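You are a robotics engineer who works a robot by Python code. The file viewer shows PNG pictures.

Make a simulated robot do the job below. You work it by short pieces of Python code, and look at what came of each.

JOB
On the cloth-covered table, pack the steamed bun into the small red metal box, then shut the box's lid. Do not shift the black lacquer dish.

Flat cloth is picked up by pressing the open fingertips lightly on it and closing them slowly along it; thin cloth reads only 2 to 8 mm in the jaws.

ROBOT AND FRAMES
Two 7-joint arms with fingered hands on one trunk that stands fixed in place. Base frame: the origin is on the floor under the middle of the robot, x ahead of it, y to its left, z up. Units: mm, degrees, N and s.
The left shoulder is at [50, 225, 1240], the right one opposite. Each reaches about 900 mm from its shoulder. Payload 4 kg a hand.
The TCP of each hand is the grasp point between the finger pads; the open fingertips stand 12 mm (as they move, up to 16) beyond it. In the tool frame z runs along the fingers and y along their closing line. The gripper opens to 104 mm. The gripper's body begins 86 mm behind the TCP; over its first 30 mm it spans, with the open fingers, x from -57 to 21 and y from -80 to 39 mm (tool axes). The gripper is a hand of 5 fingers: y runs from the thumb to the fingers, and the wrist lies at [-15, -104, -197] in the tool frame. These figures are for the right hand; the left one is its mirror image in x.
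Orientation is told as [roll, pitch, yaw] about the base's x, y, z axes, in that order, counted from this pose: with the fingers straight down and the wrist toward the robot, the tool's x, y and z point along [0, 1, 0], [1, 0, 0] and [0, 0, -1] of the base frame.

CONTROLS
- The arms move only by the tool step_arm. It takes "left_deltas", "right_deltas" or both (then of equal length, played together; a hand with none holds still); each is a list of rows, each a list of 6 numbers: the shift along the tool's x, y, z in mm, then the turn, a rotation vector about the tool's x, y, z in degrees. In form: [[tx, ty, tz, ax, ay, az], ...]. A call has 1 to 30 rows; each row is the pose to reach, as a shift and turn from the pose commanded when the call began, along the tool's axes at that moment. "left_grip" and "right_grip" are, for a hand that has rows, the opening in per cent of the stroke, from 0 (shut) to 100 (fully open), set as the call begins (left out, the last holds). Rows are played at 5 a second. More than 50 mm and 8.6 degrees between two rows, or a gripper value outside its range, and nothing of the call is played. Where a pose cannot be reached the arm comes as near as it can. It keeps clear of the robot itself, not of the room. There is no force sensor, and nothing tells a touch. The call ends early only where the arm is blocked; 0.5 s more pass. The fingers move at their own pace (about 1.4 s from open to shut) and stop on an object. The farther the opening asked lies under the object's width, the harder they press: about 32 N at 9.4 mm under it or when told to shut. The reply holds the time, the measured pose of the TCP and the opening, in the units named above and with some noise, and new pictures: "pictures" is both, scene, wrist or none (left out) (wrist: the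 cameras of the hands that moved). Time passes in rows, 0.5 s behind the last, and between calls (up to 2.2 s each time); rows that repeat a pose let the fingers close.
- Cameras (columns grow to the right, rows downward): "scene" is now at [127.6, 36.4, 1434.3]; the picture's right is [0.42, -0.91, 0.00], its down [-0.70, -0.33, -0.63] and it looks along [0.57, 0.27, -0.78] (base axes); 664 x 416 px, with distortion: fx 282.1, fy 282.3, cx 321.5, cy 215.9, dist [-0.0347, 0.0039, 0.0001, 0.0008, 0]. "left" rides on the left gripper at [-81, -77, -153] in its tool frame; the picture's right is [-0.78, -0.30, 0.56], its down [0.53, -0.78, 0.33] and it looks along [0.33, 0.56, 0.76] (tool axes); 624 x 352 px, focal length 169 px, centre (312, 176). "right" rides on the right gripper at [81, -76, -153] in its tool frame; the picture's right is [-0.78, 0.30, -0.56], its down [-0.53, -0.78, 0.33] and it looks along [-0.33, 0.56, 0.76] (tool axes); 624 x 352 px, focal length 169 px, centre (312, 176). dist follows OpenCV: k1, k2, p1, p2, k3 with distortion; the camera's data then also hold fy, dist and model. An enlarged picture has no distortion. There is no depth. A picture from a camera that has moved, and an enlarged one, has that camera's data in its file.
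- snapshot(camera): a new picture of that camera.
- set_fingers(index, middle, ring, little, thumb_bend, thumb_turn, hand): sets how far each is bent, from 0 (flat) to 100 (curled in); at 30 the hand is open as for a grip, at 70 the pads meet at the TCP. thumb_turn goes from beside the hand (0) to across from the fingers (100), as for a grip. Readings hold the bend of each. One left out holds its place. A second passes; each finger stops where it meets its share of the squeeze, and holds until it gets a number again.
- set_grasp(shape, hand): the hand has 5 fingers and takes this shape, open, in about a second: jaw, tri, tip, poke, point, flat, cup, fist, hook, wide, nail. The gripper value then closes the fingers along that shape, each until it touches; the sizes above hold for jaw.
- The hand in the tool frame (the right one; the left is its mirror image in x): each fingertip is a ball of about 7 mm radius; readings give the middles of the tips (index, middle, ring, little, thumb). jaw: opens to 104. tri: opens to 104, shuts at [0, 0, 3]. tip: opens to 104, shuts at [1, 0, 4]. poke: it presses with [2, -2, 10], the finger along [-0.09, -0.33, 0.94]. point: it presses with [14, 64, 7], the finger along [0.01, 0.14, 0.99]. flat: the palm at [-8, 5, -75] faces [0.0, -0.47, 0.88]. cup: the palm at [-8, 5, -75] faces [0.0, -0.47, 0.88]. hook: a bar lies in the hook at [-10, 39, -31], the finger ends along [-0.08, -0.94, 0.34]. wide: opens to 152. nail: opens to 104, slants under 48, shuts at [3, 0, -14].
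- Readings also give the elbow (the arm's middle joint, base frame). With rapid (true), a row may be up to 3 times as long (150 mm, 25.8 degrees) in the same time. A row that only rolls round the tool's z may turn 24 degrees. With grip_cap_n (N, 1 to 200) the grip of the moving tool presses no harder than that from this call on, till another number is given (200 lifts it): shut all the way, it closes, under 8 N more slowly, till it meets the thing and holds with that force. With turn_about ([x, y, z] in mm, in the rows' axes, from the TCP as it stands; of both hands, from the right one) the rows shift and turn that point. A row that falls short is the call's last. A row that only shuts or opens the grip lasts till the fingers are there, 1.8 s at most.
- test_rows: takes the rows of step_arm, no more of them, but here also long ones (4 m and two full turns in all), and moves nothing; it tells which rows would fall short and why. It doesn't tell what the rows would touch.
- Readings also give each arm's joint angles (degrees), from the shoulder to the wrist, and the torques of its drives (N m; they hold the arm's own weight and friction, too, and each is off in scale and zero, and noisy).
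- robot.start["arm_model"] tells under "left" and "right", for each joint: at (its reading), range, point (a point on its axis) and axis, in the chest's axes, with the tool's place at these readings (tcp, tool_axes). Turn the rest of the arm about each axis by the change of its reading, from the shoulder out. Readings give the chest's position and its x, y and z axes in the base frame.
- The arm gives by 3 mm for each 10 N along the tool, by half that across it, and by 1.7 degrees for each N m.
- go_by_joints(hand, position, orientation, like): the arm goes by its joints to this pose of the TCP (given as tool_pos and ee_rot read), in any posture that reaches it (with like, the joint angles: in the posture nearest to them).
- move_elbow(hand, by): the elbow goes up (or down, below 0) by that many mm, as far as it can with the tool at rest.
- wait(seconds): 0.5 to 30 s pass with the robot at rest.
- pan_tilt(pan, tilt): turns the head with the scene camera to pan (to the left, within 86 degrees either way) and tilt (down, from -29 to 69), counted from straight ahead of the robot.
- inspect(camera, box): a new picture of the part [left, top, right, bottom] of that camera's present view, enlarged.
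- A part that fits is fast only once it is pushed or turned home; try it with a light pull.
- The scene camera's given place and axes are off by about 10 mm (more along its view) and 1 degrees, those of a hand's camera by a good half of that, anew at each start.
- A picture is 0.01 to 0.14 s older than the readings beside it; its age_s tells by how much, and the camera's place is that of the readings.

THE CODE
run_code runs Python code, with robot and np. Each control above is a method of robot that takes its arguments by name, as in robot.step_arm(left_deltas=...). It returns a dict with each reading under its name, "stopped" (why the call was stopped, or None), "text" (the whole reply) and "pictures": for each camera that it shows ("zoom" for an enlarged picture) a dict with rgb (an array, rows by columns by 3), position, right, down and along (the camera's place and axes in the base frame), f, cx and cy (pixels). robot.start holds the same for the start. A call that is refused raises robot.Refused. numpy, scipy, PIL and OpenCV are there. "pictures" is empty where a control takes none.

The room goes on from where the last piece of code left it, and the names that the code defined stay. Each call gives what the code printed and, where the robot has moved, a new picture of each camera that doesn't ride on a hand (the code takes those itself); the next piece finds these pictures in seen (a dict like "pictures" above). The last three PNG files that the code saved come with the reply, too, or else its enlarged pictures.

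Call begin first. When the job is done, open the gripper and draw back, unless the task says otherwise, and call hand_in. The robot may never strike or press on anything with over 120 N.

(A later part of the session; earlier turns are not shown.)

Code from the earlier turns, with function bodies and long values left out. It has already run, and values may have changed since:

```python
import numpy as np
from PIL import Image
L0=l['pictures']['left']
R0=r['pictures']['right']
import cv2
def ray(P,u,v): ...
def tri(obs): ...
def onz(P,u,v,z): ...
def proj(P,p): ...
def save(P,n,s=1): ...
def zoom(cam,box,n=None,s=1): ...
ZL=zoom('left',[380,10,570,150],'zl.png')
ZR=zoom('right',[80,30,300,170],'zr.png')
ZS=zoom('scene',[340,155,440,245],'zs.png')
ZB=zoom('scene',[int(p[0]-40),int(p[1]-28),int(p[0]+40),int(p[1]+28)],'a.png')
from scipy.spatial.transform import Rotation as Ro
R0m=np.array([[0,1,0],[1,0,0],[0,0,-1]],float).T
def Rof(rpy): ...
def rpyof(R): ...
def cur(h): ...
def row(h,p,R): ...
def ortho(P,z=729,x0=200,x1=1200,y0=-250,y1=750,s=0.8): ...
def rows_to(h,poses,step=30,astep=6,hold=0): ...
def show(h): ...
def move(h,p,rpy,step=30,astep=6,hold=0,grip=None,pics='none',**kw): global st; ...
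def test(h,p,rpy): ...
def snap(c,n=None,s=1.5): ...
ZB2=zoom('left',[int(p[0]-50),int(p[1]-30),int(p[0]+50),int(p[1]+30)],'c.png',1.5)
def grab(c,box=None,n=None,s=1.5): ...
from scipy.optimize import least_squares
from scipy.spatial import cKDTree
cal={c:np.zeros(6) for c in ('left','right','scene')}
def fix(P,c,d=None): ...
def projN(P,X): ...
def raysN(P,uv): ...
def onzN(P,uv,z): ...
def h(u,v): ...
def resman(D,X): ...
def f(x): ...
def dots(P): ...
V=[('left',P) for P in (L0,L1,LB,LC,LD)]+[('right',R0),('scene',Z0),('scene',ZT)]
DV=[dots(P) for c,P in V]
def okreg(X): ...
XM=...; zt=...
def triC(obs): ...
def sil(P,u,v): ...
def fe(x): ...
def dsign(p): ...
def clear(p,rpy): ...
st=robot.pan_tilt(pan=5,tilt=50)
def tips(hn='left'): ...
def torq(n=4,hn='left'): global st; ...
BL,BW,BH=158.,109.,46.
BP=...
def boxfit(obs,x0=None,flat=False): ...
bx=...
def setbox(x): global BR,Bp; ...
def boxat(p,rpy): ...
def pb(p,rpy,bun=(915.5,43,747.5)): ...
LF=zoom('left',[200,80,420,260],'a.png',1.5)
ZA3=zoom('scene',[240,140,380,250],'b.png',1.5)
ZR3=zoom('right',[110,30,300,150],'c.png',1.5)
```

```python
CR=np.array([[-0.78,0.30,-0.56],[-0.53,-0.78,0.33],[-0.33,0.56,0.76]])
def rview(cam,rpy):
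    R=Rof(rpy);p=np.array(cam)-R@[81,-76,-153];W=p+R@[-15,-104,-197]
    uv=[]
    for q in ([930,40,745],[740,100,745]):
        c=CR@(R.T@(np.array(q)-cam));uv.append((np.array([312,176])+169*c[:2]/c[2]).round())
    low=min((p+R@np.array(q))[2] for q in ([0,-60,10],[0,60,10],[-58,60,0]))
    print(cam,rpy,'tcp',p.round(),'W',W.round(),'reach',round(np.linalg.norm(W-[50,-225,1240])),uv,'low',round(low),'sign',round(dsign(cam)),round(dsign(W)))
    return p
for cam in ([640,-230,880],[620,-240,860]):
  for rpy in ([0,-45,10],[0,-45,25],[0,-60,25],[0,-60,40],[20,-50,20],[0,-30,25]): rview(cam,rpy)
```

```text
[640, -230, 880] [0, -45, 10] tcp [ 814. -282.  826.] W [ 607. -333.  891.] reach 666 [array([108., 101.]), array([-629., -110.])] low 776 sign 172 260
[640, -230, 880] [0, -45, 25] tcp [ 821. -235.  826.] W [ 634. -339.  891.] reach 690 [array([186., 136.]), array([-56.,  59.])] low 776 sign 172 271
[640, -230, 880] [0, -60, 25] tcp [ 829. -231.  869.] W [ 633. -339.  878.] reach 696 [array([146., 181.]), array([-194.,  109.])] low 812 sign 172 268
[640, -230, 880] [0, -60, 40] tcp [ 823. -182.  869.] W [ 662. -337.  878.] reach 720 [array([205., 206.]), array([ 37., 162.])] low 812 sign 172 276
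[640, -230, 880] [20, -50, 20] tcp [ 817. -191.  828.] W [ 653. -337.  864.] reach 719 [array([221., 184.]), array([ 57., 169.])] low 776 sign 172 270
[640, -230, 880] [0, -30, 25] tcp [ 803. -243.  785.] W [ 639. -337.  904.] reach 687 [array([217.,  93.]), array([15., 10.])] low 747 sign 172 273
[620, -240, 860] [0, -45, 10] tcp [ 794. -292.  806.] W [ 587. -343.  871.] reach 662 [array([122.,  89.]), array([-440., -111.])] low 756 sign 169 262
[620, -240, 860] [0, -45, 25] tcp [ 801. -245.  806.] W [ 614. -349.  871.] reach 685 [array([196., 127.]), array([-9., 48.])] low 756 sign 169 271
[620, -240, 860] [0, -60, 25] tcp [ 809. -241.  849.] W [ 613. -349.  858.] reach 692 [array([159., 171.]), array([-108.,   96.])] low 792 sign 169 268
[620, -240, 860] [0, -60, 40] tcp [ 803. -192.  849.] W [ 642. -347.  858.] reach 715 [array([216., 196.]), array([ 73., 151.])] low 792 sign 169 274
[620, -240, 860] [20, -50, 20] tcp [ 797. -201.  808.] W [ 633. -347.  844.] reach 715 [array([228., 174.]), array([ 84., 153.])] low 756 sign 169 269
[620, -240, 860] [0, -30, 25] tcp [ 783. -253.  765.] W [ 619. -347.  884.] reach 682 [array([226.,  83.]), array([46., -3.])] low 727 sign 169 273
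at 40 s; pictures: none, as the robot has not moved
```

```python
pr=rview([600,-230,900],[0,-50,35])
test('right',pr,[0,-50,35])
move('right',[700,-290,1020],[0,-25,20],step=35)
move('right',pr,[0,-50,35],step=35,hold=1)
RS=snap('right','a.png')
ZR4=zoom('right',[0,20,300,220],'b.png',1.5)
```

```text
[600, -230, 900] [0, -50, 35] tcp [ 782. -201.  860.] W [ 613. -338.  907.] reach 664 [array([220., 177.]), array([ 86., 139.])] low 807 sign 162 269
every row is in reach
right fingertips at the last pose, as now bent (base frame): [[811.0, -174.0, 903.0], [822.0, -187.0, 903.0], [829.0, -203.0, 906.0], [824.0, -224.0, 917.0], [752.0, -222.0, 814.0]]
right t 41.7 [700.6, -292.8, 1020.8] [-0.2, -24.9, 20.3] w 103.5 elbow [234.9, -470.8, 1072.1] j [43.8, 45.8, -32.4, 88.3, 55.9, -45.1, 1.8] stopped None
right t 43.6 [782.4, -200.2, 860.6] [0.4, -50.4, 34.7] w 103.5 elbow [296.5, -302.2, 1003.0] j [42.9, 12.9, -9.0, 33.8, 117.3, -41.8, -107.1] stopped None
at 44 s; pictures: scene, a.png, b.png
```

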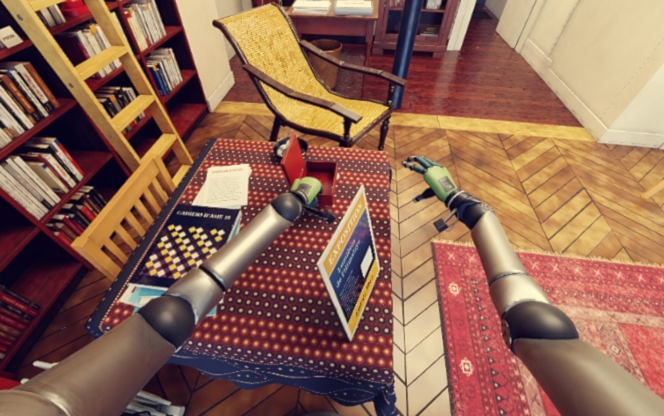

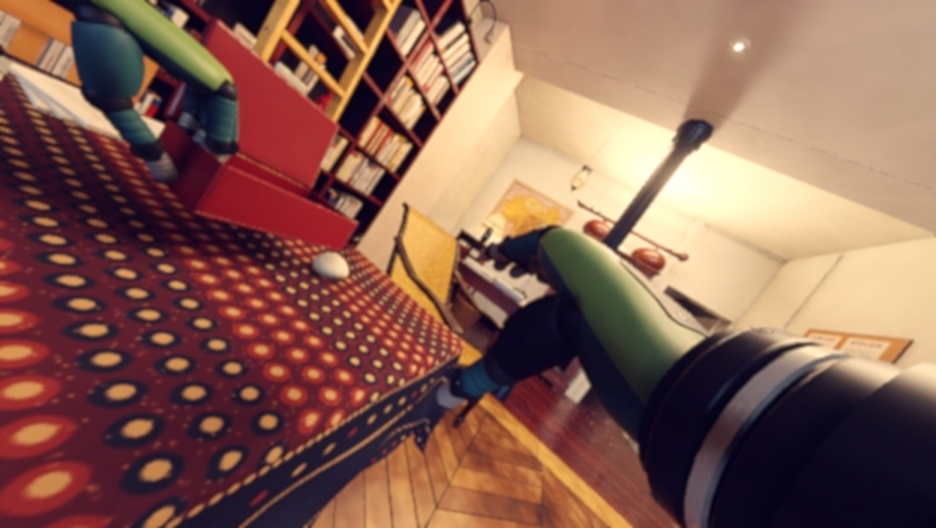

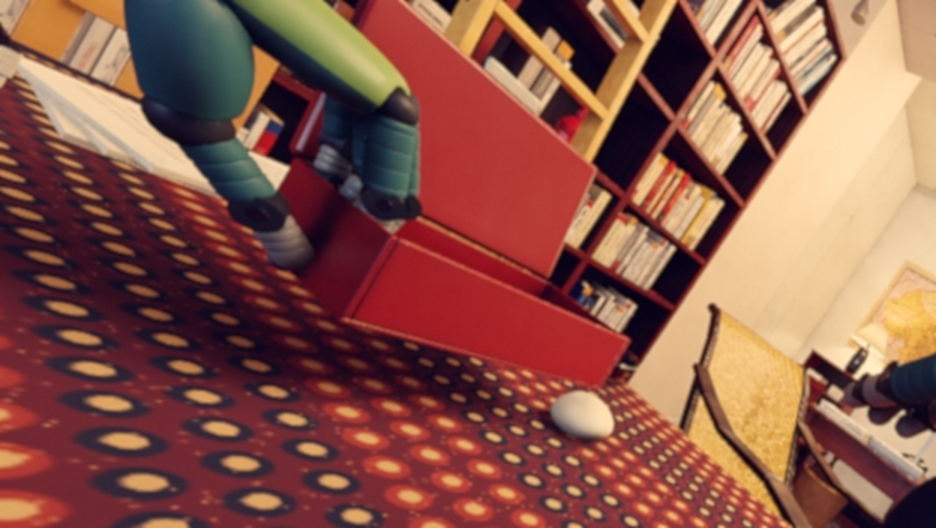

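```python
bx=boxfit([('scene',ZA3,'FRt',659,130),('scene',ZA3,'FLt',472,120),('scene',ZA3,'NRt',627,313),('scene',ZA3,'NRb',626,374),('right',ZR3,'FRt',741,335),('right',ZR3,'FLt',616,204),('right',ZR3,'NRt',544,432),('right',ZR3,'NRb',535,479),('left',LF,'FRt',450,123),('left',LF,'NRt',517,218),('left',LF,'NRb',598,303),('right',ZR4,'NRb',345,319),('right',ZR4,'NRt',393,236),('right',ZR4,'FRt',631,340),('right',ZR4,'FRb',601,386)],x0=[728,32,787,0,0,0])
setbox(bx)
print(proj(fix(ZR4,'right'),[915.5,43,747.5])*1.5)
for p,rpy in (([803,48,818],[0,-20,-15]),([805,48,815],[0,-16,-15]),([803,48,805],[0,-15,-15])): pb(p,rpy)
move('left',[803,48,818],[0,-20,-15],step=8,astep=1,hold=2)
print(st['left_fingertips'],st['left_bend'],st['left_joint torques'])
def overlay(P,c,n,s=1.5,bun=None):
    Q=fix(P,c);im=np.array(Image.fromarray(P['rgb']).resize((int(P['rgb'].shape[1]*s),int(P['rgb'].shape[0]*s)),Image.LANCZOS))
    o,Rb=boxat(*cur('left'))
    for k in BP:
        uv=(projN(Q,o+Rb@BP[k])[0]+.5)*s-.5;cv2.circle(im,(int(uv[0]),int(uv[1])),3,(0,255,0),1)
    if bun is not None:
        uv=(projN(Q,np.array(bun))[0]+.5)*s-.5;cv2.drawMarker(im,(int(uv[0]),int(uv[1])),(0,100,255),0,10,1)
    Image.fromarray(im).save(n)
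ZR5=zoom('right',[100,90,280,200]);overlay(ZR5,'right','a.png',bun=[915.5,43,747.5])
ZA4=zoom('scene',[250,120,390,230]);overlay(ZA4,'scene','b.png',bun=[915.5,43,747.5])
```

```text
box [731.   30.9 791.7  -4.2   0.9  -3.7] rms 2.38
{'NRb': [731.0, 31.0, 792.0], 'NLb': [738.0, 139.0, 784.0], 'FRb': [889.0, 21.0, 789.0], 'FLb': [895.0, 129.0, 781.0]}
box in tool [-47.2   4.6  18.3] [ 0.3 24.1 11.5]
[577.72538765 421.55527721]
[803, 48, 818] [0, -20, -15] {'NRb': [801.0, -0.0, 802.0], 'NLb': [809.0, 108.0, 796.0], 'FRb': [958.0, -13.0, 790.0], 'FLb': [966.0, 96.0, 783.0]} eul [-3.6  4.5 -4.5] bun in box [114.7  54.9 -42.6] {'cam': 71, 'wrist': 109, 'hand': 143, 'arm': 78, 'reach': 667}
[805, 48, 815] [0, -16, -15] {'NRb': [802.0, -0.0, 799.0], 'NLb': [810.0, 109.0, 793.0], 'FRb': [958.0, -12.0, 775.0], 'FLb': [965.0, 97.0, 770.0]} eul [-2.9  8.4 -4.4] bun in box [116.2  53.2 -31.9] {'cam': 78, 'wrist': 110, 'hand': 147, 'arm': 81, 'reach': 676}
[803, 48, 805] [0, -15, -15] {'NRb': [800.0, 0.0, 789.0], 'NLb': [807.0, 109.0, 783.0], 'FRb': [955.0, -12.0, 763.0], 'FLb': [963.0, 97.0, 758.0]} eul [-2.7  9.4 -4.4] bun in box [117.4  52.6 -19.7] {'cam': 79, 'wrist': 112, 'hand': 149, 'arm': 79, 'reach': 680}
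left t 46.2 [801.2, 47.2, 818.6] [0.2, -20.4, -14.9] w 0.0 elbow [341.4, 212.5, 1046.2] j [54.5, 0.6, -45.9, 31.9, 20.4, -22.2, 19.2] stopped None
[[-5.7, 5.0, 3.3], [12.1, 1.5, 2.8], [26.3, 0.3, 1.0], [42.9, 2.3, -12.1], [0.4, -8.3, 2.0]] [71.0, 71.0, 72.0, 72.0, 68.0, 100.0] [33.9, -1.46, 4.58, 9.66, -0.38, 3.63, -0.16]
at 46 s; pictures: scene, a.png, b.png
```

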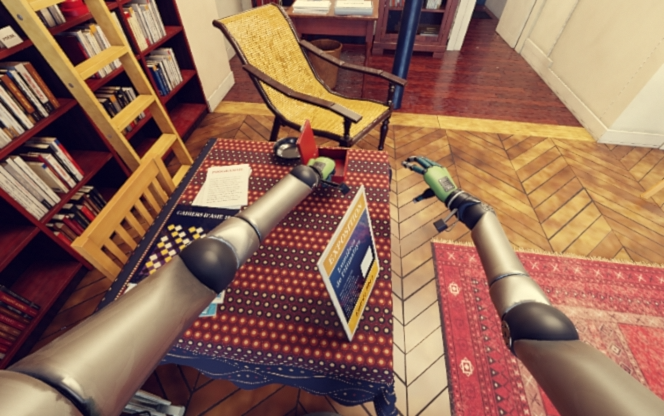

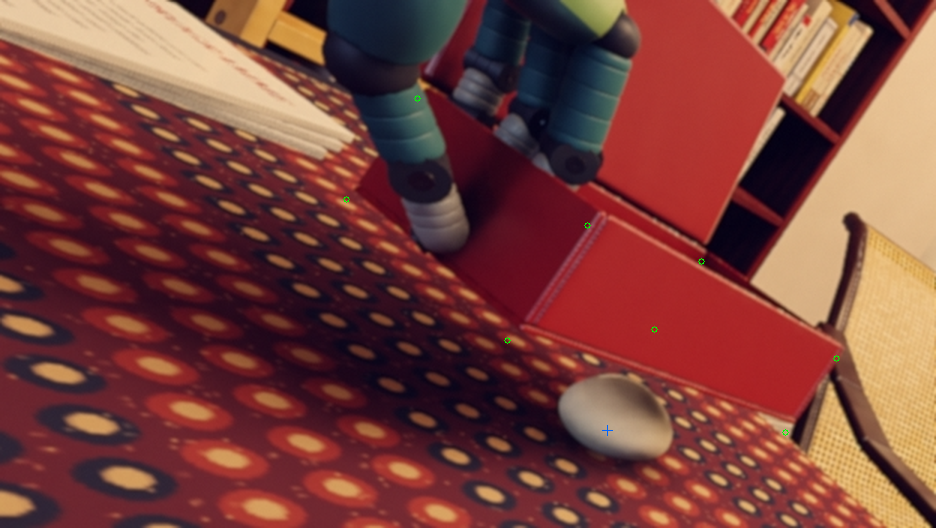

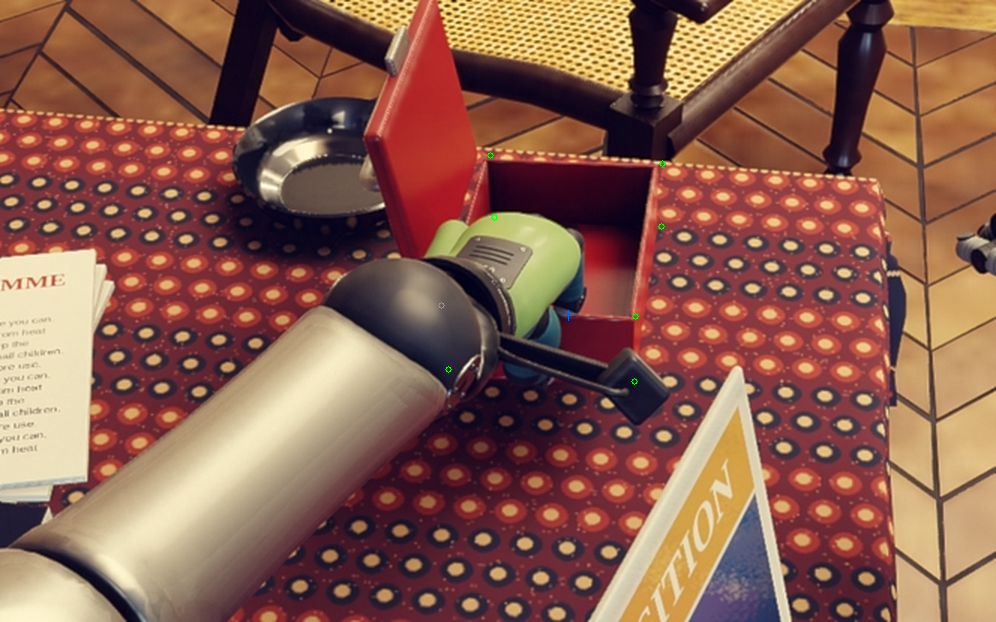

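```python
pb([797,49,801],[0,-16,-15])
def side(n,box=[100,100,280,210]):
    P=zoom('right',box);overlay(P,'right',n,bun=[915.5,43,747.5]);return P
move('left',[798,49,807],[0,-16.5,-15],step=3,astep=1,hold=2)
side('a.png');print(st['left_joint torques'])
move('left',[796,49,800],[0,-16,-15],step=2,astep=1,hold=2)
side('b.png');print(st['left_joint torques'])
```

```text
[797, 49, 801] [0, -16, -15] {'NRb': [794.0, 1.0, 785.0], 'NLb': [802.0, 110.0, 779.0], 'FRb': [950.0, -11.0, 761.0], 'FLb': [957.0, 98.0, 756.0]} eul [-2.9  8.4 -4.4] bun in box [122.1  52.1 -16.9] {'cam': 74, 'wrist': 111, 'hand': 146, 'arm': 77, 'reach': 674}
left t 48.3 [798.9, 48.3, 807.6] [-0.2, -16.7, -14.8] w 0.0 elbow [349.1, 200.3, 1056.8] j [56.8, -1.4, -46.5, 25.6, 27.1, -22.9, 13.5] stopped None
[34.94, -1.85, 3.72, 9.28, -0.25, 3.66, -0.19]
left t 49.8 [796.9, 49.8, 800.1] [-0.1, -15.9, -15.2] w 0.0 elbow [349.8, 201.1, 1062.6] j [56.8, -1.6, -46.6, 24.5, 29.1, -22.6, 11.1] stopped None
[34.17, -1.87, 3.49, 8.59, -0.18, 3.47, -0.2]
at 50 s; pictures: scene, a.png, b.png
```

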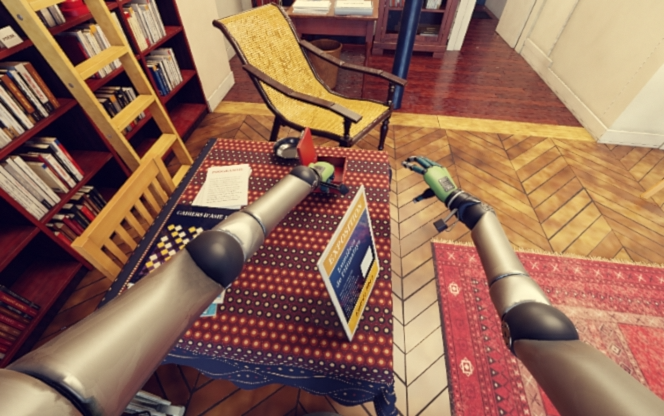

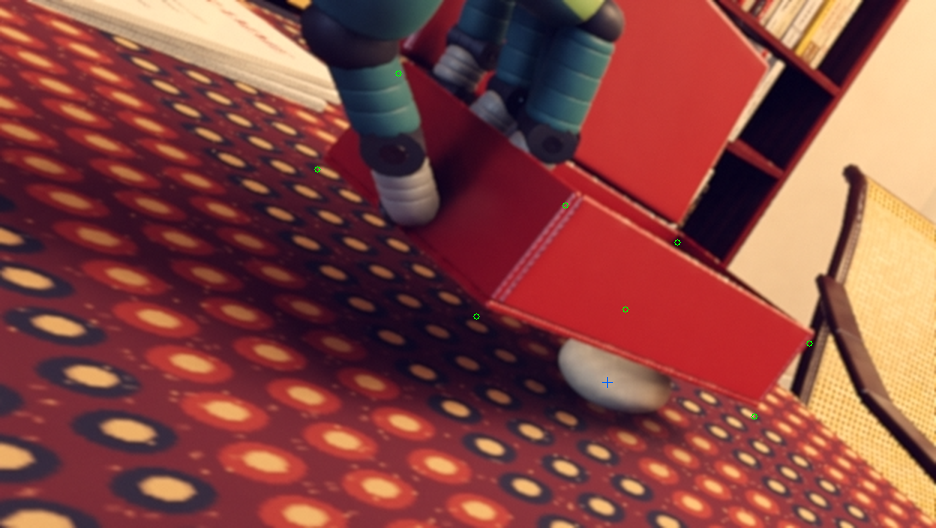

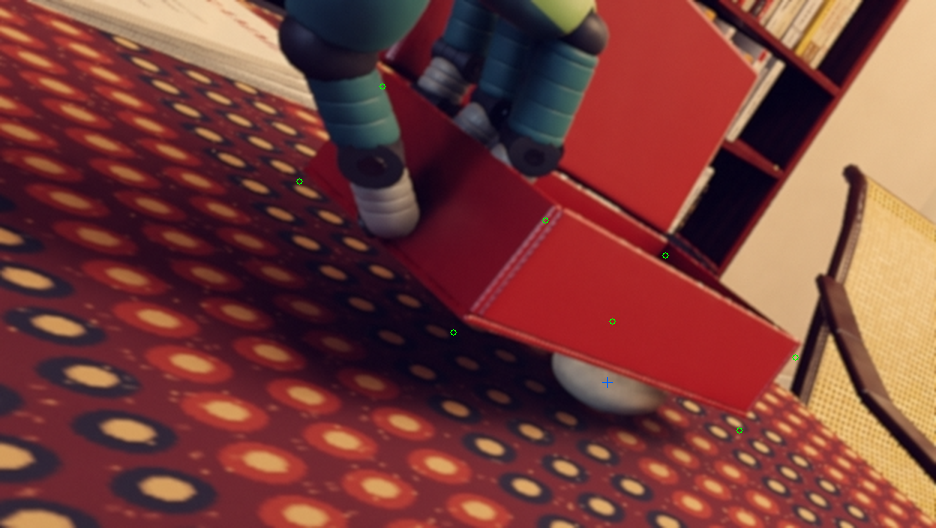

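```python
move('left',[785,52,798],[0,-16,-15],step=2,astep=1,hold=1)
side('a.png');print(st['left_joint torques'])
move('left',[771,56,798],[0,-16,-15],step=2,astep=1,hold=1)
side('b.png');print(st['left_joint torques'],st['left_fingertips'])
```

```text
left t 51.5 [784.6, 52.9, 798.1] [-0.1, -16.0, -15.2] w 0.0 elbow [340.6, 220.7, 1041.3] j [53.3, 1.5, -46.4, 33.2, 23.9, -26.0, 16.4] stopped None
[32.94, -1.45, 4.47, 8.71, -0.27, 3.15, -0.18]
left t 54.2 [769.6, 55.8, 798.2] [0.1, -15.8, -14.8] w 0.0 elbow [325.6, 237.8, 1027.3] j [50.4, 4.6, -48.0, 41.3, 20.1, -29.6, 22.2] stopped None
[31.08, -0.92, 5.32, 8.71, -0.4, 2.79, -0.13] [[-5.7, 5.0, 3.3], [12.1, 1.5, 2.8], [26.3, 0.3, 1.0], [43.1, 1.4, -12.9], [0.4, -8.3, 2.0]]
at 54 s; pictures: scene, a.png, b.png
```

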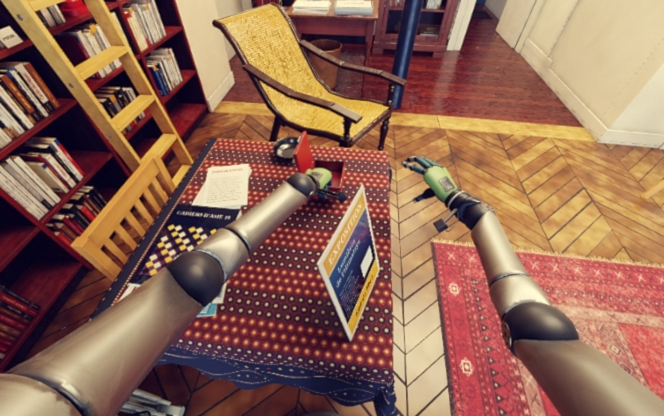

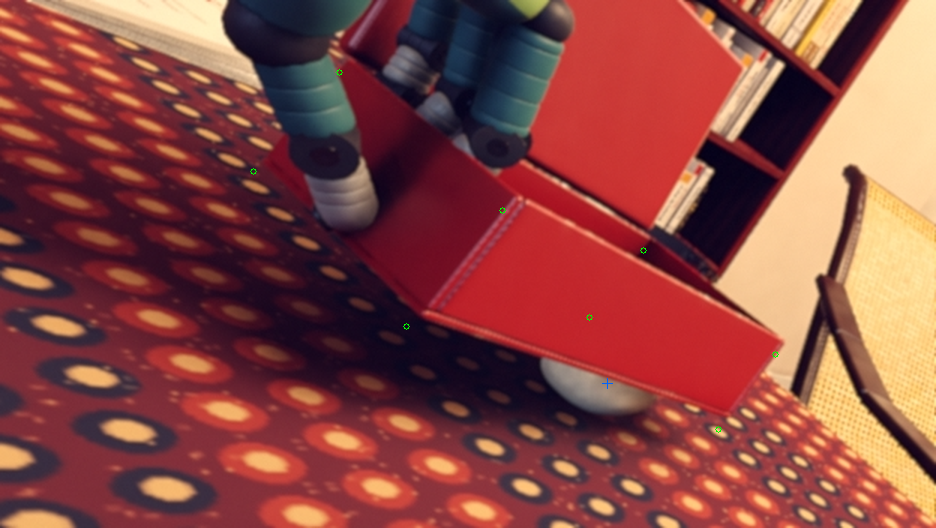

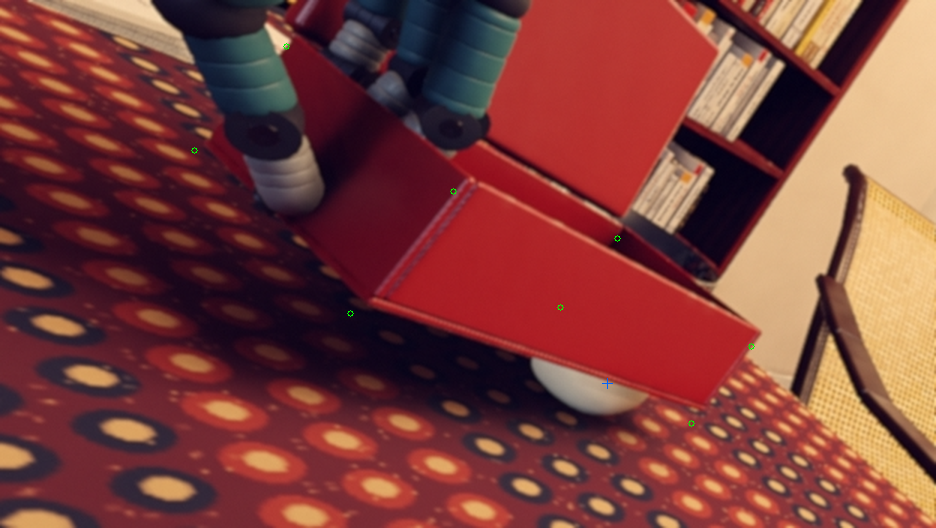

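```python
Wm=np.concatenate([onzN(fix(P,c),d,zt) for (c,P),d in zip(V,DV) if c=='left' and P is not L0]);Wm=Wm[(Wm[:,1]<280)&(Wm[:,1]>-165)&(Wm[:,0]>560)&(Wm[:,0]<1000)&~((Wm[:,0]>620)&(Wm[:,1]>0))]
Tm=cKDTree(Wm[:,:2])
def dots2(P,k=41,amin=30,amax=3000):
    g=cv2.GaussianBlur(P['rgb'][...,1].astype(np.float32),(0,0),1)
    bg=cv2.morphologyEx(g,cv2.MORPH_OPEN,np.ones((k,k),np.uint8));m=((g-bg)>60).astype(np.uint8)
    n,lab,stt,cen=cv2.connectedComponentsWithStats(m)
    return np.array([cen[i] for i in range(1,n) if amin<=stt[i,4]<=amax])
dR=dots2(RS,21,6,600);dR0=DV[5]
Wr=onzN(fix(RS,'right'),dR,zt);m=(Wr[:,0]>620)&(Wr[:,0]<900)&(Wr[:,1]>-150)&(Wr[:,1]<-5)&(dR[:,0]<330);dR=dR[m];print(len(dR))
W0=onzN(fix(R0,'right'),dR0,zt);dR0=dR0[(W0[:,0]>620)&(W0[:,0]<1000)&(W0[:,1]>-150)&(W0[:,1]<-5)]
best=None
for dx in (-8,0,8):
  for dy in (-16,-8,0,8,16):
    d=cal['right'].copy();off=np.array([dx,dy])
    for it in range(4):
        k=Tm.query(onzN(fix(RS,'right',d),dR,zt)[:,:2]+off)[1];k0=Tm.query(onzN(fix(R0,'right',d),dR0,zt)[:,:2])[1];off=0*off
        def f(x):
            D=dict(cal);D['right']=x
            return np.r_[(onzN(fix(RS,'right',x),dR,zt)-Wm[k])[:,:2].ravel()/2,(onzN(fix(R0,'right',x),dR0,zt)-Wm[k0])[:,:2].ravel()/2,resman(D,XM)]
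        s=least_squares(f,d,loss='soft_l1');d=s.x
    if best is None or s.cost<best[0]:best=(s.cost,d,np.median(np.abs(s.fun[:2*len(dR)]))*2)
print(best,cal['right']);cal['right']=best[1]
print(proj(fix(ZR5,'right'),[915.5,43,750])*1.5)
def sil2(P,u,v,th=70):
    im=P['rgb'].astype(int);m=((im[...,1]>th)&(im[...,1]>0.7*im[...,0])).astype(np.uint8)
    m=cv2.morphologyEx(m,cv2.MORPH_OPEN,np.ones((19,19),np.uint8))
    n,lab=cv2.connectedComponents(m);k=lab[int(v),int(u)]
    return cv2.findContours((lab==k).astype(np.uint8),cv2.RETR_EXTERNAL,cv2.CHAIN_APPROX_NONE)[0][0][:,0].astype(float)
t=np.linspace(0,2*np.pi,120);a=np.radians(17)
el=np.stack([615.5+58.5*np.cos(t)*np.cos(a)-41.5*np.sin(t)*np.sin(a),417+58.5*np.cos(t)*np.sin(a)+41.5*np.sin(t)*np.cos(a)],1)/1.5
S=[(fix(P,c),sil(P,u,v)) for c,P,u,v in [('left',ZB2,*h(461,260)),('left',ZL,294,51),('right',ZR,483.5,213),('scene',ZS,457,130),('scene',ZB,325,224)]]+[(fix(ZR5,'right'),el)]
s=least_squares(fe,[914,43,747,22,27,18,0],loss='soft_l1');print(s.x.round(1),np.std(s.fun))
ims=[]
for P,(Q,c) in zip((ZB2,ZL,ZR,ZS,ZB,ZR5),S):
    im=P['rgb'].copy()
    for u,v in c[::4]:im[int(v),int(u)]=(0,255,0)
    u,v=c.mean(0).astype(int);im=np.pad(im,((70,70),(70,70),(0,0)));ims.append(cv2.resize(im[v:v+140,u:u+140],(300,300)))
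Image.fromarray(np.vstack([np.hstack(ims[:3]),np.hstack(ims[3:])])).save('a.png')
```

```text
56
(64.59476249653119, array([-11.2575233 ,   6.59150265,  -7.88235717,   1.14506418,
         0.53059119,   0.39398673]), 0.4734729360164067) [-3.05786187 -4.33978648 -5.28637198  0.27048069 -0.29949459 -0.28070859]
[614.84911878 421.38653091]
[913.9  43.3 749.7  26.9  24.   16.5  34. ] 1.5054463205188175
at 54 s; pictures: a.png
```

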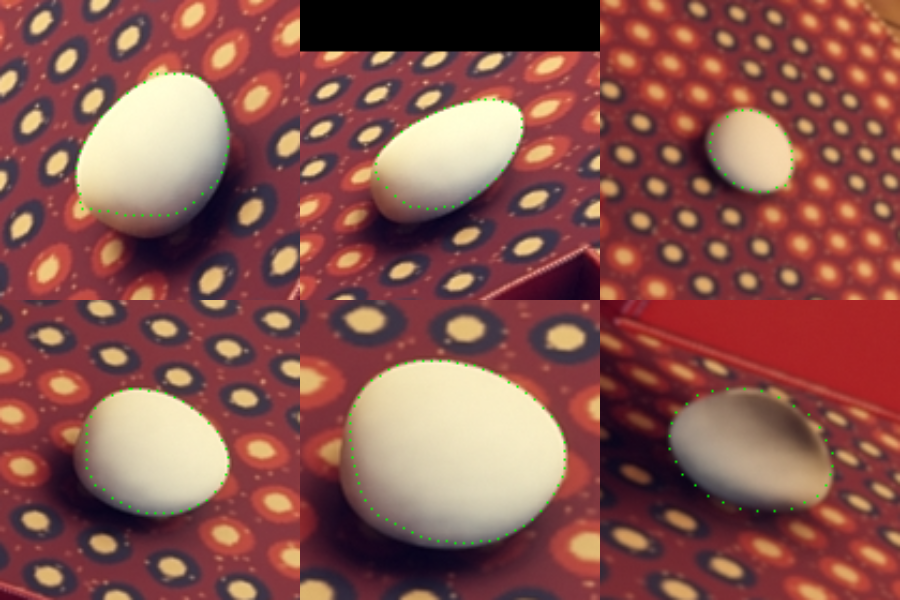

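```python
B=[110,140,260,225]
P0=side('c.png',B)
move('left',[758,59,798],[0,-16,-15],step=2,astep=1,hold=1)
P1=side('a.png',B);print(st['left_joint torques'])
move('left',[746,62,798],[0,-16,-15],step=2,astep=1,hold=1)
P2=side('b.png',B);print(st['left_joint torques'],st['left_fingertips'])
```

```text
left t 56.0 [759.4, 58.6, 796.2] [0.1, -15.8, -14.8] w 0.0 elbow [319.0, 249.0, 1016.8] j [48.1, 6.6, -47.5, 46.9, 18.0, -31.9, 24.1] stopped None
[30.31, -0.66, 5.51, 8.7, -0.34, 2.77, -0.21]
left t 57.9 [743.7, 61.2, 799.0] [0.1, -15.9, -15.3] w 0.0 elbow [311.3, 265.8, 1002.7] j [45.5, 9.1, -47.1, 53.2, 16.9, -34.1, 25.2] stopped None
[29.95, -0.61, 6.34, 8.87, -0.52, 2.79, -0.16] [[-5.7, 5.0, 3.3], [10.3, 1.6, 4.0], [28.3, 0.0, -0.2], [41.8, 0.5, -12.7], [0.4, -8.0, 2.0]]
at 58 s; pictures: scene, c.png, a.png, b.png
```

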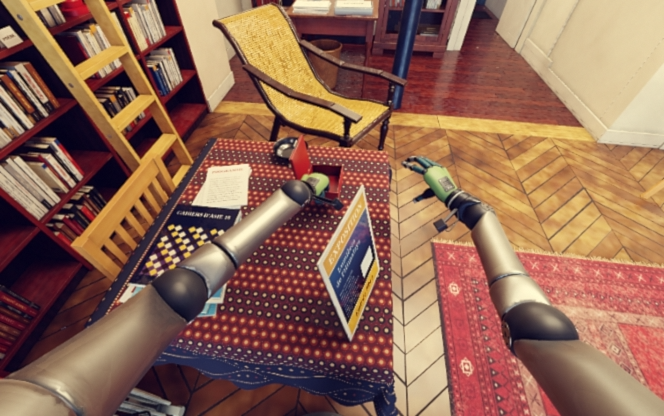

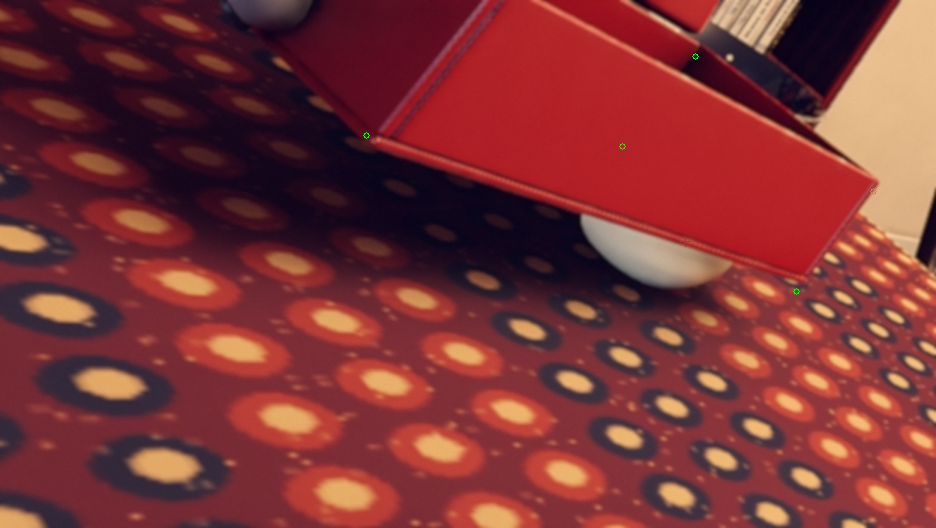

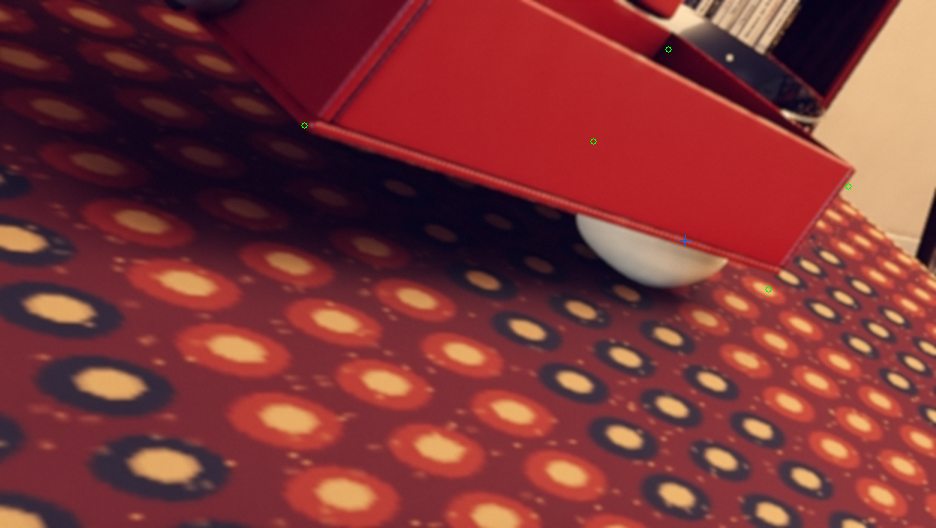

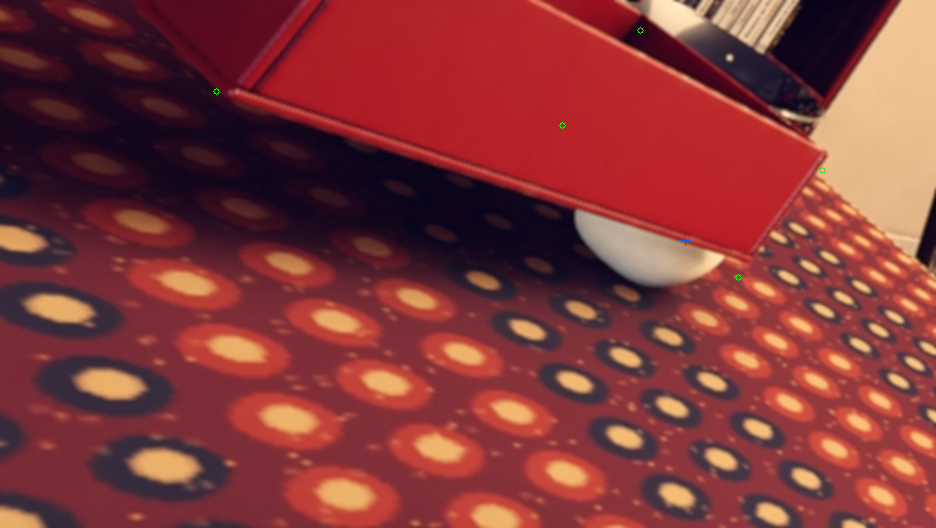

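```python
move('left',[760,58,803],[0,-16,-15],step=2,astep=1)
move('left',[765,57,815],[0,-20,-15],step=1.5,astep=0.5,hold=2)
P1=side('a.png',B);print(st['left_joint torques'])
move('left',[690,125,812],[0,-24,-12],step=10,astep=1,hold=2)
print(st['left_fingertips'],st['left_joint torques'])
ZR6=zoom('right',[0,20,300,220]);overlay(ZR6,'right','b.png',bun=[914,43,750])
ZA6=zoom('scene',[240,140,380,250]);overlay(ZA6,'scene','c.png',bun=[914,43,750])
LF6=zoom('left',[200,80,420,260])
```

```text
left t 60.0 [761.5, 59.6, 803.0] [-0.2, -16.4, -14.6] w 0.0 elbow [317.8, 250.7, 1014.4] j [48.1, 6.8, -47.1, 47.3, 18.2, -31.8, 23.9] stopped None
left t 62.3 [765.6, 56.7, 814.2] [0.3, -19.7, -15.6] w 0.0 elbow [315.4, 254.9, 1011.8] j [47.2, 7.5, -46.4, 49.9, 15.2, -30.1, 25.3] stopped None
[31.91, -0.89, 6.35, 9.41, -0.53, 3.44, -0.19]
left t 65.2 [689.1, 125.2, 811.3] [-0.2, -24.0, -11.8] w 0.0 elbow [232.4, 338.1, 962.2] j [30.8, 21.0, -41.1, 77.5, 4.2, -34.6, 35.8] stopped None
[[-5.7, 5.0, 3.3], [10.1, 2.0, 2.3], [27.9, 0.4, 0.6], [43.3, 2.0, -13.3], [-0.4, -9.0, 1.6]] [26.96, 1.51, 7.82, 9.7, -0.71, 3.27, -0.23]
at 65 s; pictures: scene, a.png, b.png, c.png
```

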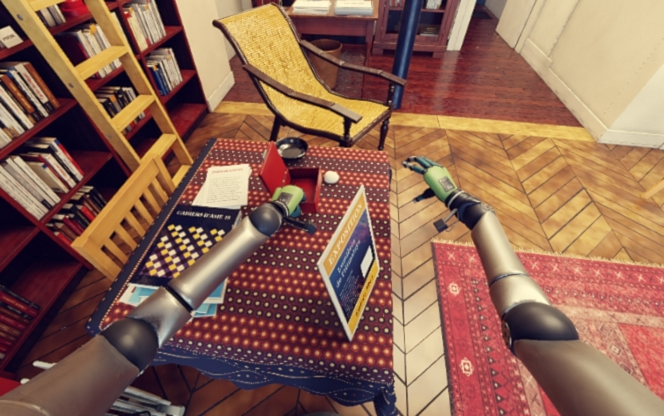

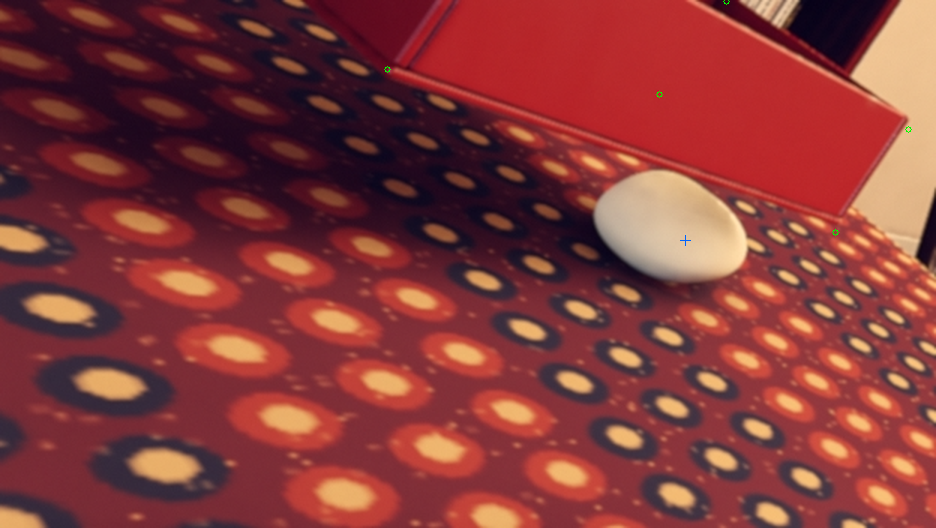

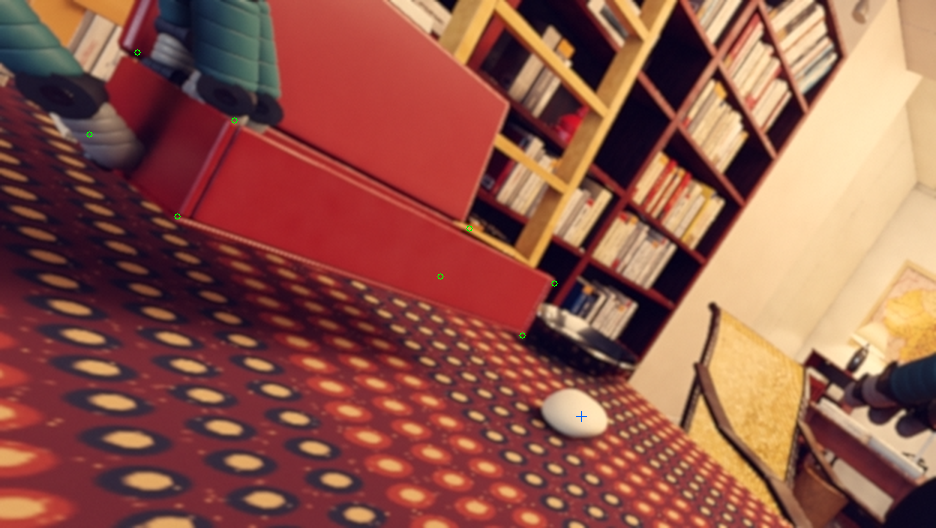

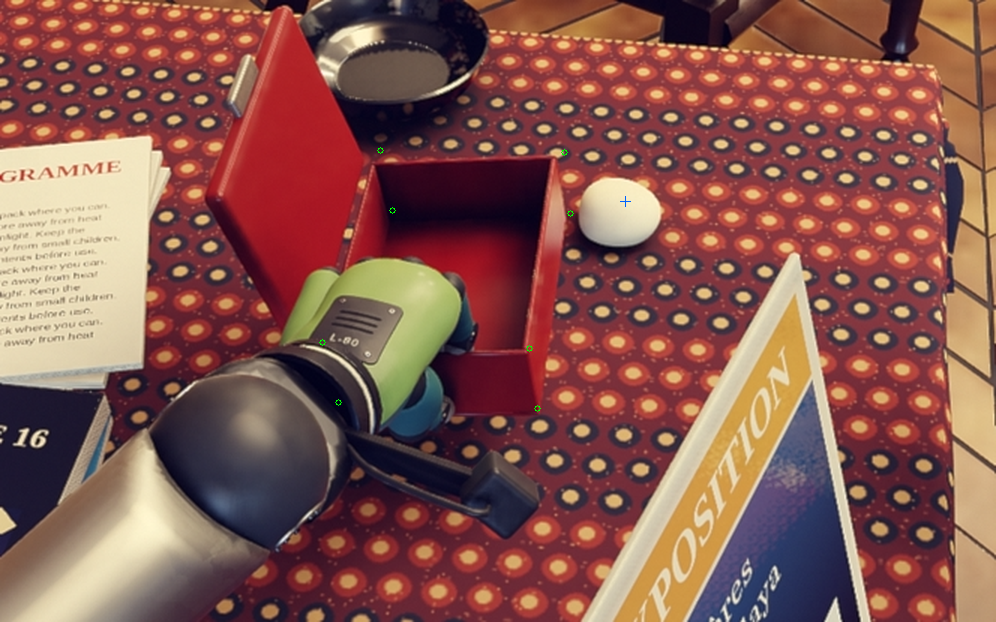

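```python
print('bun',triC([('right',ZR6,*h(574.5,413)),('scene',ZA6,*h(620,212)),('right',P1,*h(670,226))]), onz(fix(ZA6,'scene'),*h(620,212),750))
overlay(LF6,'left','a.png',bun=[906,45,750])
```

```text
bun (array([905.2,  44.8, 751.2]), [1.3, 2.4, 1.1]) [903.3  45.7 750. ]
at 65 s; pictures: a.png
```

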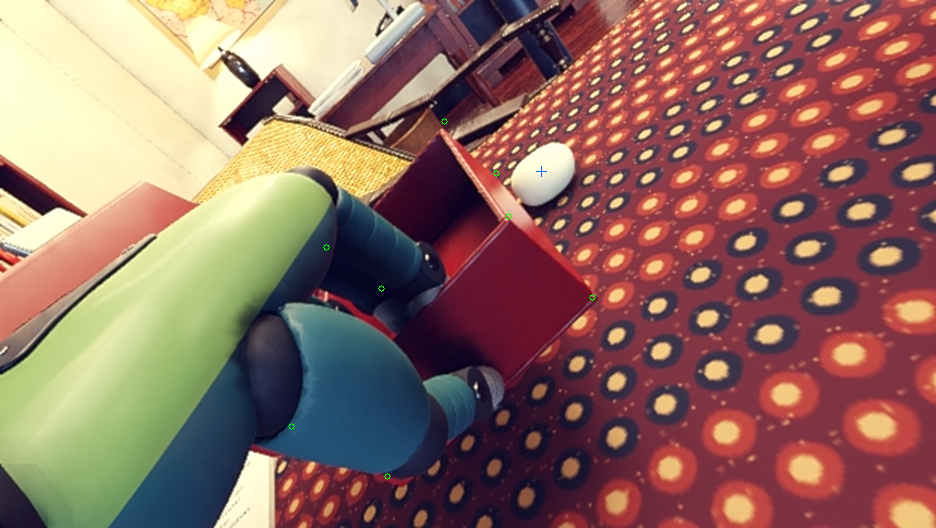

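```python
BL,BW,BH=157.,108.,45.
BP={'NRt':[0,0,BH],'NLt':[0,BW,BH],'FRt':[BL,0,BH],'FLt':[BL,BW,BH],'NRb':[0,0,0],'NLb':[0,BW,0],'FRb':[BL,0,0],'FLb':[BL,BW,0]}
bx=boxfit([('scene',ZA6,'FRt',557,157),('scene',ZA6,'FLt',372,160),('scene',ZA6,'NRt',529,351),('scene',ZA6,'NRb',539,415),('left',LF6,'FRt',443,128),('left',LF6,'NRt',508,220),('left',LF6,'NRb',597,298),('left',LF6,'NLb',398,486),('right',ZR6,'NRb',184,219),('right',ZR6,'NRt',237,129),('right',ZR6,'FRt',554,281),('right',ZR6,'FRb',525,332),('right',ZR6,'NLt',122,57)],x0=[690,80,790,0,0,0])
setbox(bx)
from scipy.optimize import minimize
SH=np.array([50,225,1240.])
def reach(p,R): return np.linalg.norm(np.array(p)+R@[15,-104,-197]-SH)
def plan(bun,side_='L',uc=147,rb=25,rmax=675,nzr=(-0.15,0.1),zmin=736,thmax=50):
    bun=np.array(bun,float);rad=bun[:2]-SH[:2];rad/=np.linalg.norm(rad)
    sg=1 if side_=='L' else -1
    def geo(x):
        R=Rof(x[3:]);o,Rb=boxat(x[:3],R);q=Rb.T@(bun-o);n=sg*Rb[:,1];return R,o,Rb,q,n
    def cost(x):
        R,o,Rb,q,n=geo(x);return 100*(n[:2]@rad)/np.linalg.norm(n[:2])
    def ineq(x):
        R,o,Rb,q,n=geo(x)
        return np.r_[rmax-reach(x[:3],R),uc-q[0],q[2]-6,BH-15-q[2],100*(n[2]-nzr[0]),100*(nzr[1]-n[2]),[(o+Rb@BP[k])[2]-zmin for k in ('NRb','NLb','FRb','FLb')],cost(x)+100*np.sin(np.radians(thmax))]
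    def eq(x):
        R,o,Rb,q,n=geo(x);return q[1]-(BW+rb if sg>0 else -rb)
    s=minimize(cost,[bun[0]-150,bun[1]-sg*80,765,0,-20,-15],constraints=[{'type':'ineq','fun':ineq},{'type':'eq','fun':eq}],method='SLSQP',options={'maxiter':300})
    R,o,Rb,q,n=geo(s.x)
    return s.x,n,np.degrees(np.arcsin(-s.fun/100))
for sd in 'LR':
    x,n,th=plan([905,45,751],sd);print(sd,x.round(1),n.round(2),th);pb(x[:3].round(),x[3:].round(),[905,45,751])
b=np.array([905,45,751.])
for i in range(10):
    x,n,th=plan(b);print(b.round(),round(np.linalg.norm(b[:2]-SH[:2])),x.round(1),round(th,1),clear(x[:3],x[3:]));b[:2]+=25*n[:2]/np.linalg.norm(n[:2])
```

```text
box [692.2  75.6 795.6  -6.2   0.3   0.4] rms 1.46
{'NRb': [692.0, 76.0, 796.0], 'NLb': [691.0, 183.0, 784.0], 'FRb': [849.0, 77.0, 795.0], 'FLb': [848.0, 184.0, 783.0]}
box in tool [-47.8   5.7  19.8] [-0.6 23.6 13.4]
L [768.6 -52.2 794.7  -4.  -18.7  -4.5] [-0.12  0.98 -0.15] 18.938954521276685
[769. -52. 795.] [ -4. -19.  -5.] {'NRb': [775.0, -102.0, 781.0], 'NLb': [763.0, 4.0, 765.0], 'FRb': [931.0, -86.0, 765.0], 'FLb': [919.0, 20.0, 749.0]} eul [-8.7  5.9  5.7] bun in box [145.8 134.2   4.9] {'cam': 51, 'wrist': 3, 'hand': 58, 'arm': -9, 'reach': 675}
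R [796.1 166.2 788.4  13.9 -16.  -40.5] [-0.39 -0.91 -0.15] 11.603529408161847
[796. 166. 788.] [ 14. -16. -40.] {'NRb': [780.0, 125.0, 760.0], 'NLb': [822.0, 223.0, 776.0], 'FRb': [925.0, 66.0, 748.0], 'FLb': [966.0, 164.0, 764.0]} eul [  8.7   4.5 -22.3] bun in box [146.4 -26.    6.6] {'cam': 185, 'wrist': 238, 'hand': 248, 'arm': 152, 'reach': 674}
[905.  45. 751.] 874 [768.6 -52.2 794.7  -4.  -18.7  -4.5] 18.9 {'cam': 53, 'wrist': 1, 'hand': 58, 'arm': -10, 'reach': 675}
[902.  70. 751.] 866 [773.3 -36.5 797.   -4.2 -17.8  -0.5] 21.5 {'cam': 59, 'wrist': 7, 'hand': 65, 'arm': -6, 'reach': 675}
[897.  94. 751.] 857 [777.2 -20.6 799.6  -4.4 -16.8   3.6] 24.2 {'cam': 66, 'wrist': 12, 'hand': 72, 'arm': -1, 'reach': 675}
[890. 118. 751.] 847 [780.2  -4.6 802.6  -4.7 -15.6   7.9] 27.0 {'cam': 73, 'wrist': 18, 'hand': 78, 'arm': 4, 'reach': 675}
[882. 142. 751.] 836 [782.5  11.5 806.1  -5.  -14.3  12.3] 30.0 {'cam': 82, 'wrist': 24, 'hand': 86, 'arm': 10, 'reach': 675}
[872. 165. 751.] 824 [784.   27.7 810.1  -5.3 -12.7  16.8] 33.2 {'cam': 92, 'wrist': 31, 'hand': 93, 'arm': 18, 'reach': 675}
[860. 187. 751.] 811 [784.7  44.1 814.6  -5.7 -10.9  21.4] 36.5 {'cam': 102, 'wrist': 38, 'hand': 101, 'arm': 25, 'reach': 675}
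[846. 207. 751.] 796 [784.7  60.8 819.9  -6.2  -8.8  26.3] 40.1 {'cam': 114, 'wrist': 47, 'hand': 110, 'arm': 35, 'reach': 675}
[830. 227. 751.] 780 [784.1  77.8 826.   -6.8  -6.4  31.2] 44.0 {'cam': 126, 'wrist': 58, 'hand': 119, 'arm': 48, 'reach': 675}
[813. 245. 751.] 763 [783.   95.3 833.1  -7.5  -3.4  36.5] 48.3 {'cam': 141, 'wrist': 73, 'hand': 130, 'arm': 64, 'reach': 675}
at 65 s; pictures: none, as the robot has not moved
```

```python
def clr(p,R):
    p=np.array(p,float);W=p+R@[15,-104,-197]
    return np.array([dsign(p+R@[-81,-77,-153])-28,dsign(W)-52,min(dsign(W+(SH-W)*t)-45 for t in np.linspace(0,.3,25)),dsign(p+R@[-40,-90,-175])-20])
def plan(bun,side_='L',uc=147,rb=25,rmax=675,nzr=(-0.12,0.1),zmin=737,thmax=50,mg=30,qz=9,x0=None):
    bun=np.array(bun,float);rad=bun[:2]-SH[:2];rad/=np.linalg.norm(rad)
    sg=1 if side_=='L' else -1
    def geo(x):
        R=Rof(x[3:]);o,Rb=boxat(x[:3],R);q=Rb.T@(bun-o);n=sg*Rb[:,1];return R,o,Rb,q,n
    def cost(x):
        R,o,Rb,q,n=geo(x);return 100*(n[:2]@rad)/np.linalg.norm(n[:2])
    def ineq(x):
        R,o,Rb,q,n=geo(x)
        return np.r_[rmax-reach(x[:3],R),uc-q[0],q[2]-qz,BH-15-q[2],100*(n[2]-nzr[0]),100*(nzr[1]-n[2]),[(o+Rb@BP[k])[2]-zmin for k in ('NRb','NLb','FRb','FLb')],cost(x)+100*np.sin(np.radians(thmax)),clr(x[:3],R)-mg]
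    def eq(x):
        R,o,Rb,q,n=geo(x);return q[1]-(BW+rb if sg>0 else -rb)
    s=minimize(cost,[bun[0]-150,bun[1]-sg*80,765,0,-20,-15] if x0 is None else x0,constraints=[{'type':'ineq','fun':ineq},{'type':'eq','fun':eq}],method='SLSQP',options={'maxiter':300})
    R,o,Rb,q,n=geo(s.x)
    return s.x,n,np.degrees(np.arcsin(-s.fun/100))
for uc in (147,140):
  b=np.array([905,45,751.])
  for i in range(10):
    x,n,th=plan(b,uc=uc,thmax=40);print(b.round(),round(np.linalg.norm(b[:2]-SH[:2])),x.round(1),round(th,1),n.round(2),clr(x[:3],Rof(x[3:])).round(),round(reach(x[:3],Rof(x[3:]))));b[:2]+=25*n[:2]/np.linalg.norm(n[:2])
```

```text
[905.  45. 751.] 874 [766.  -34.5 816.1  -4.6  -7.9 -12.3] 12.5 [-0.01  0.99 -0.12] [60. 40. 30. 55.] 675
[905.  70. 751.] 869 [772.4 -22.  813.5  -4.4  -8.9  -7.1] 16.0 [-0.1   0.99 -0.12] [68. 40. 30. 60.] 675
[902.  95. 751.] 862 [777.5  -8.7 810.8  -4.1 -10.   -2.1] 19.3 [-0.18  0.98 -0.12] [74. 41. 30. 64.] 675
[898. 119. 751.] 854 [781.3   5.1 808.1  -3.9 -11.1   2.8] 22.6 [-0.27  0.96 -0.12] [81. 42. 30. 69.] 675
[891. 144. 751.] 845 [783.7  19.4 805.3  -3.6 -12.2   7.7] 25.7 [-0.34  0.93 -0.12] [87. 43. 30. 73.] 675
[882. 167. 751.] 834 [784.7  33.9 802.5  -3.4 -13.2  12.3] 28.8 [-0.42  0.9  -0.12] [93. 44. 30. 77.] 675
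[872. 190. 751.] 823 [785.2  49.5 803.2  -3.5 -12.9  16.9] 31.8 [-0.49  0.87 -0.12] [101.  48.  34.  84.] 675
[860. 211. 751.] 810 [785.5  65.8 807.3  -3.8 -11.4  21.4] 35.0 [-0.56  0.82 -0.12] [112.  55.  42.  95.] 675
[846. 232. 751.] 796 [785.   82.3 812.1  -4.3  -9.5  26.1] 38.4 [-0.62  0.77 -0.12] [124.  63.  51. 106.] 675
[830. 252. 751.] 780 [776.   93.8 789.5  -2.8 -15.7  29.6] 40.0 [-0.66  0.74 -0.12] [117.  54.  35.  97.] 675
[905.  45. 751.] 874 [768.7 -33.  807.4  -4.  -10.7 -13.2] 11.4 [ 0.01  0.99 -0.12] [55. 42. 30. 52.] 675
[905.  70. 751.] 869 [775.1 -19.8 804.3  -3.7 -12.   -8.2] 14.7 [-0.08  0.99 -0.12] [62. 43. 30. 57.] 675
[903.  95. 751.] 863 [780.1  -5.9 801.   -3.4 -13.3  -3.3] 17.8 [-0.16  0.98 -0.12] [68. 44. 30. 61.] 675
[899. 120. 751.] 856 [783.8   8.6 797.6  -3.1 -14.7   1.3] 20.8 [-0.24  0.96 -0.12] [74. 45. 30. 65.] 675
[893. 144. 751.] 847 [786.   23.7 794.   -2.7 -16.1   5.8] 23.6 [-0.31  0.94 -0.12] [80. 47. 30. 69.] 675
[886. 168. 751.] 838 [787.8  39.9 795.1  -2.8 -15.7  10.2] 26.4 [-0.38  0.92 -0.12] [89. 52. 34. 77.] 675
[876. 191. 751.] 827 [789.   56.5 798.1  -3.1 -14.4  14.5] 29.3 [-0.45  0.89 -0.12] [100.  58.  41.  87.] 675
[865. 213. 751.] 815 [789.4  73.1 801.7  -3.5 -13.   19. ] 32.4 [-0.52  0.85 -0.12] [111.  65.  48.  98.] 675
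[852. 234. 751.] 802 [789.   89.8 805.8  -3.8 -11.3  23.7] 35.6 [-0.59  0.8  -0.12] [123.  72.  56. 109.] 675
[837. 254. 751.] 787 [787.9 106.5 810.5  -4.3  -9.4  28.5] 39.2 [-0.66  0.75 -0.12] [136.  81.  66. 121.] 675
at 65 s; pictures: none, as the robot has not moved
```

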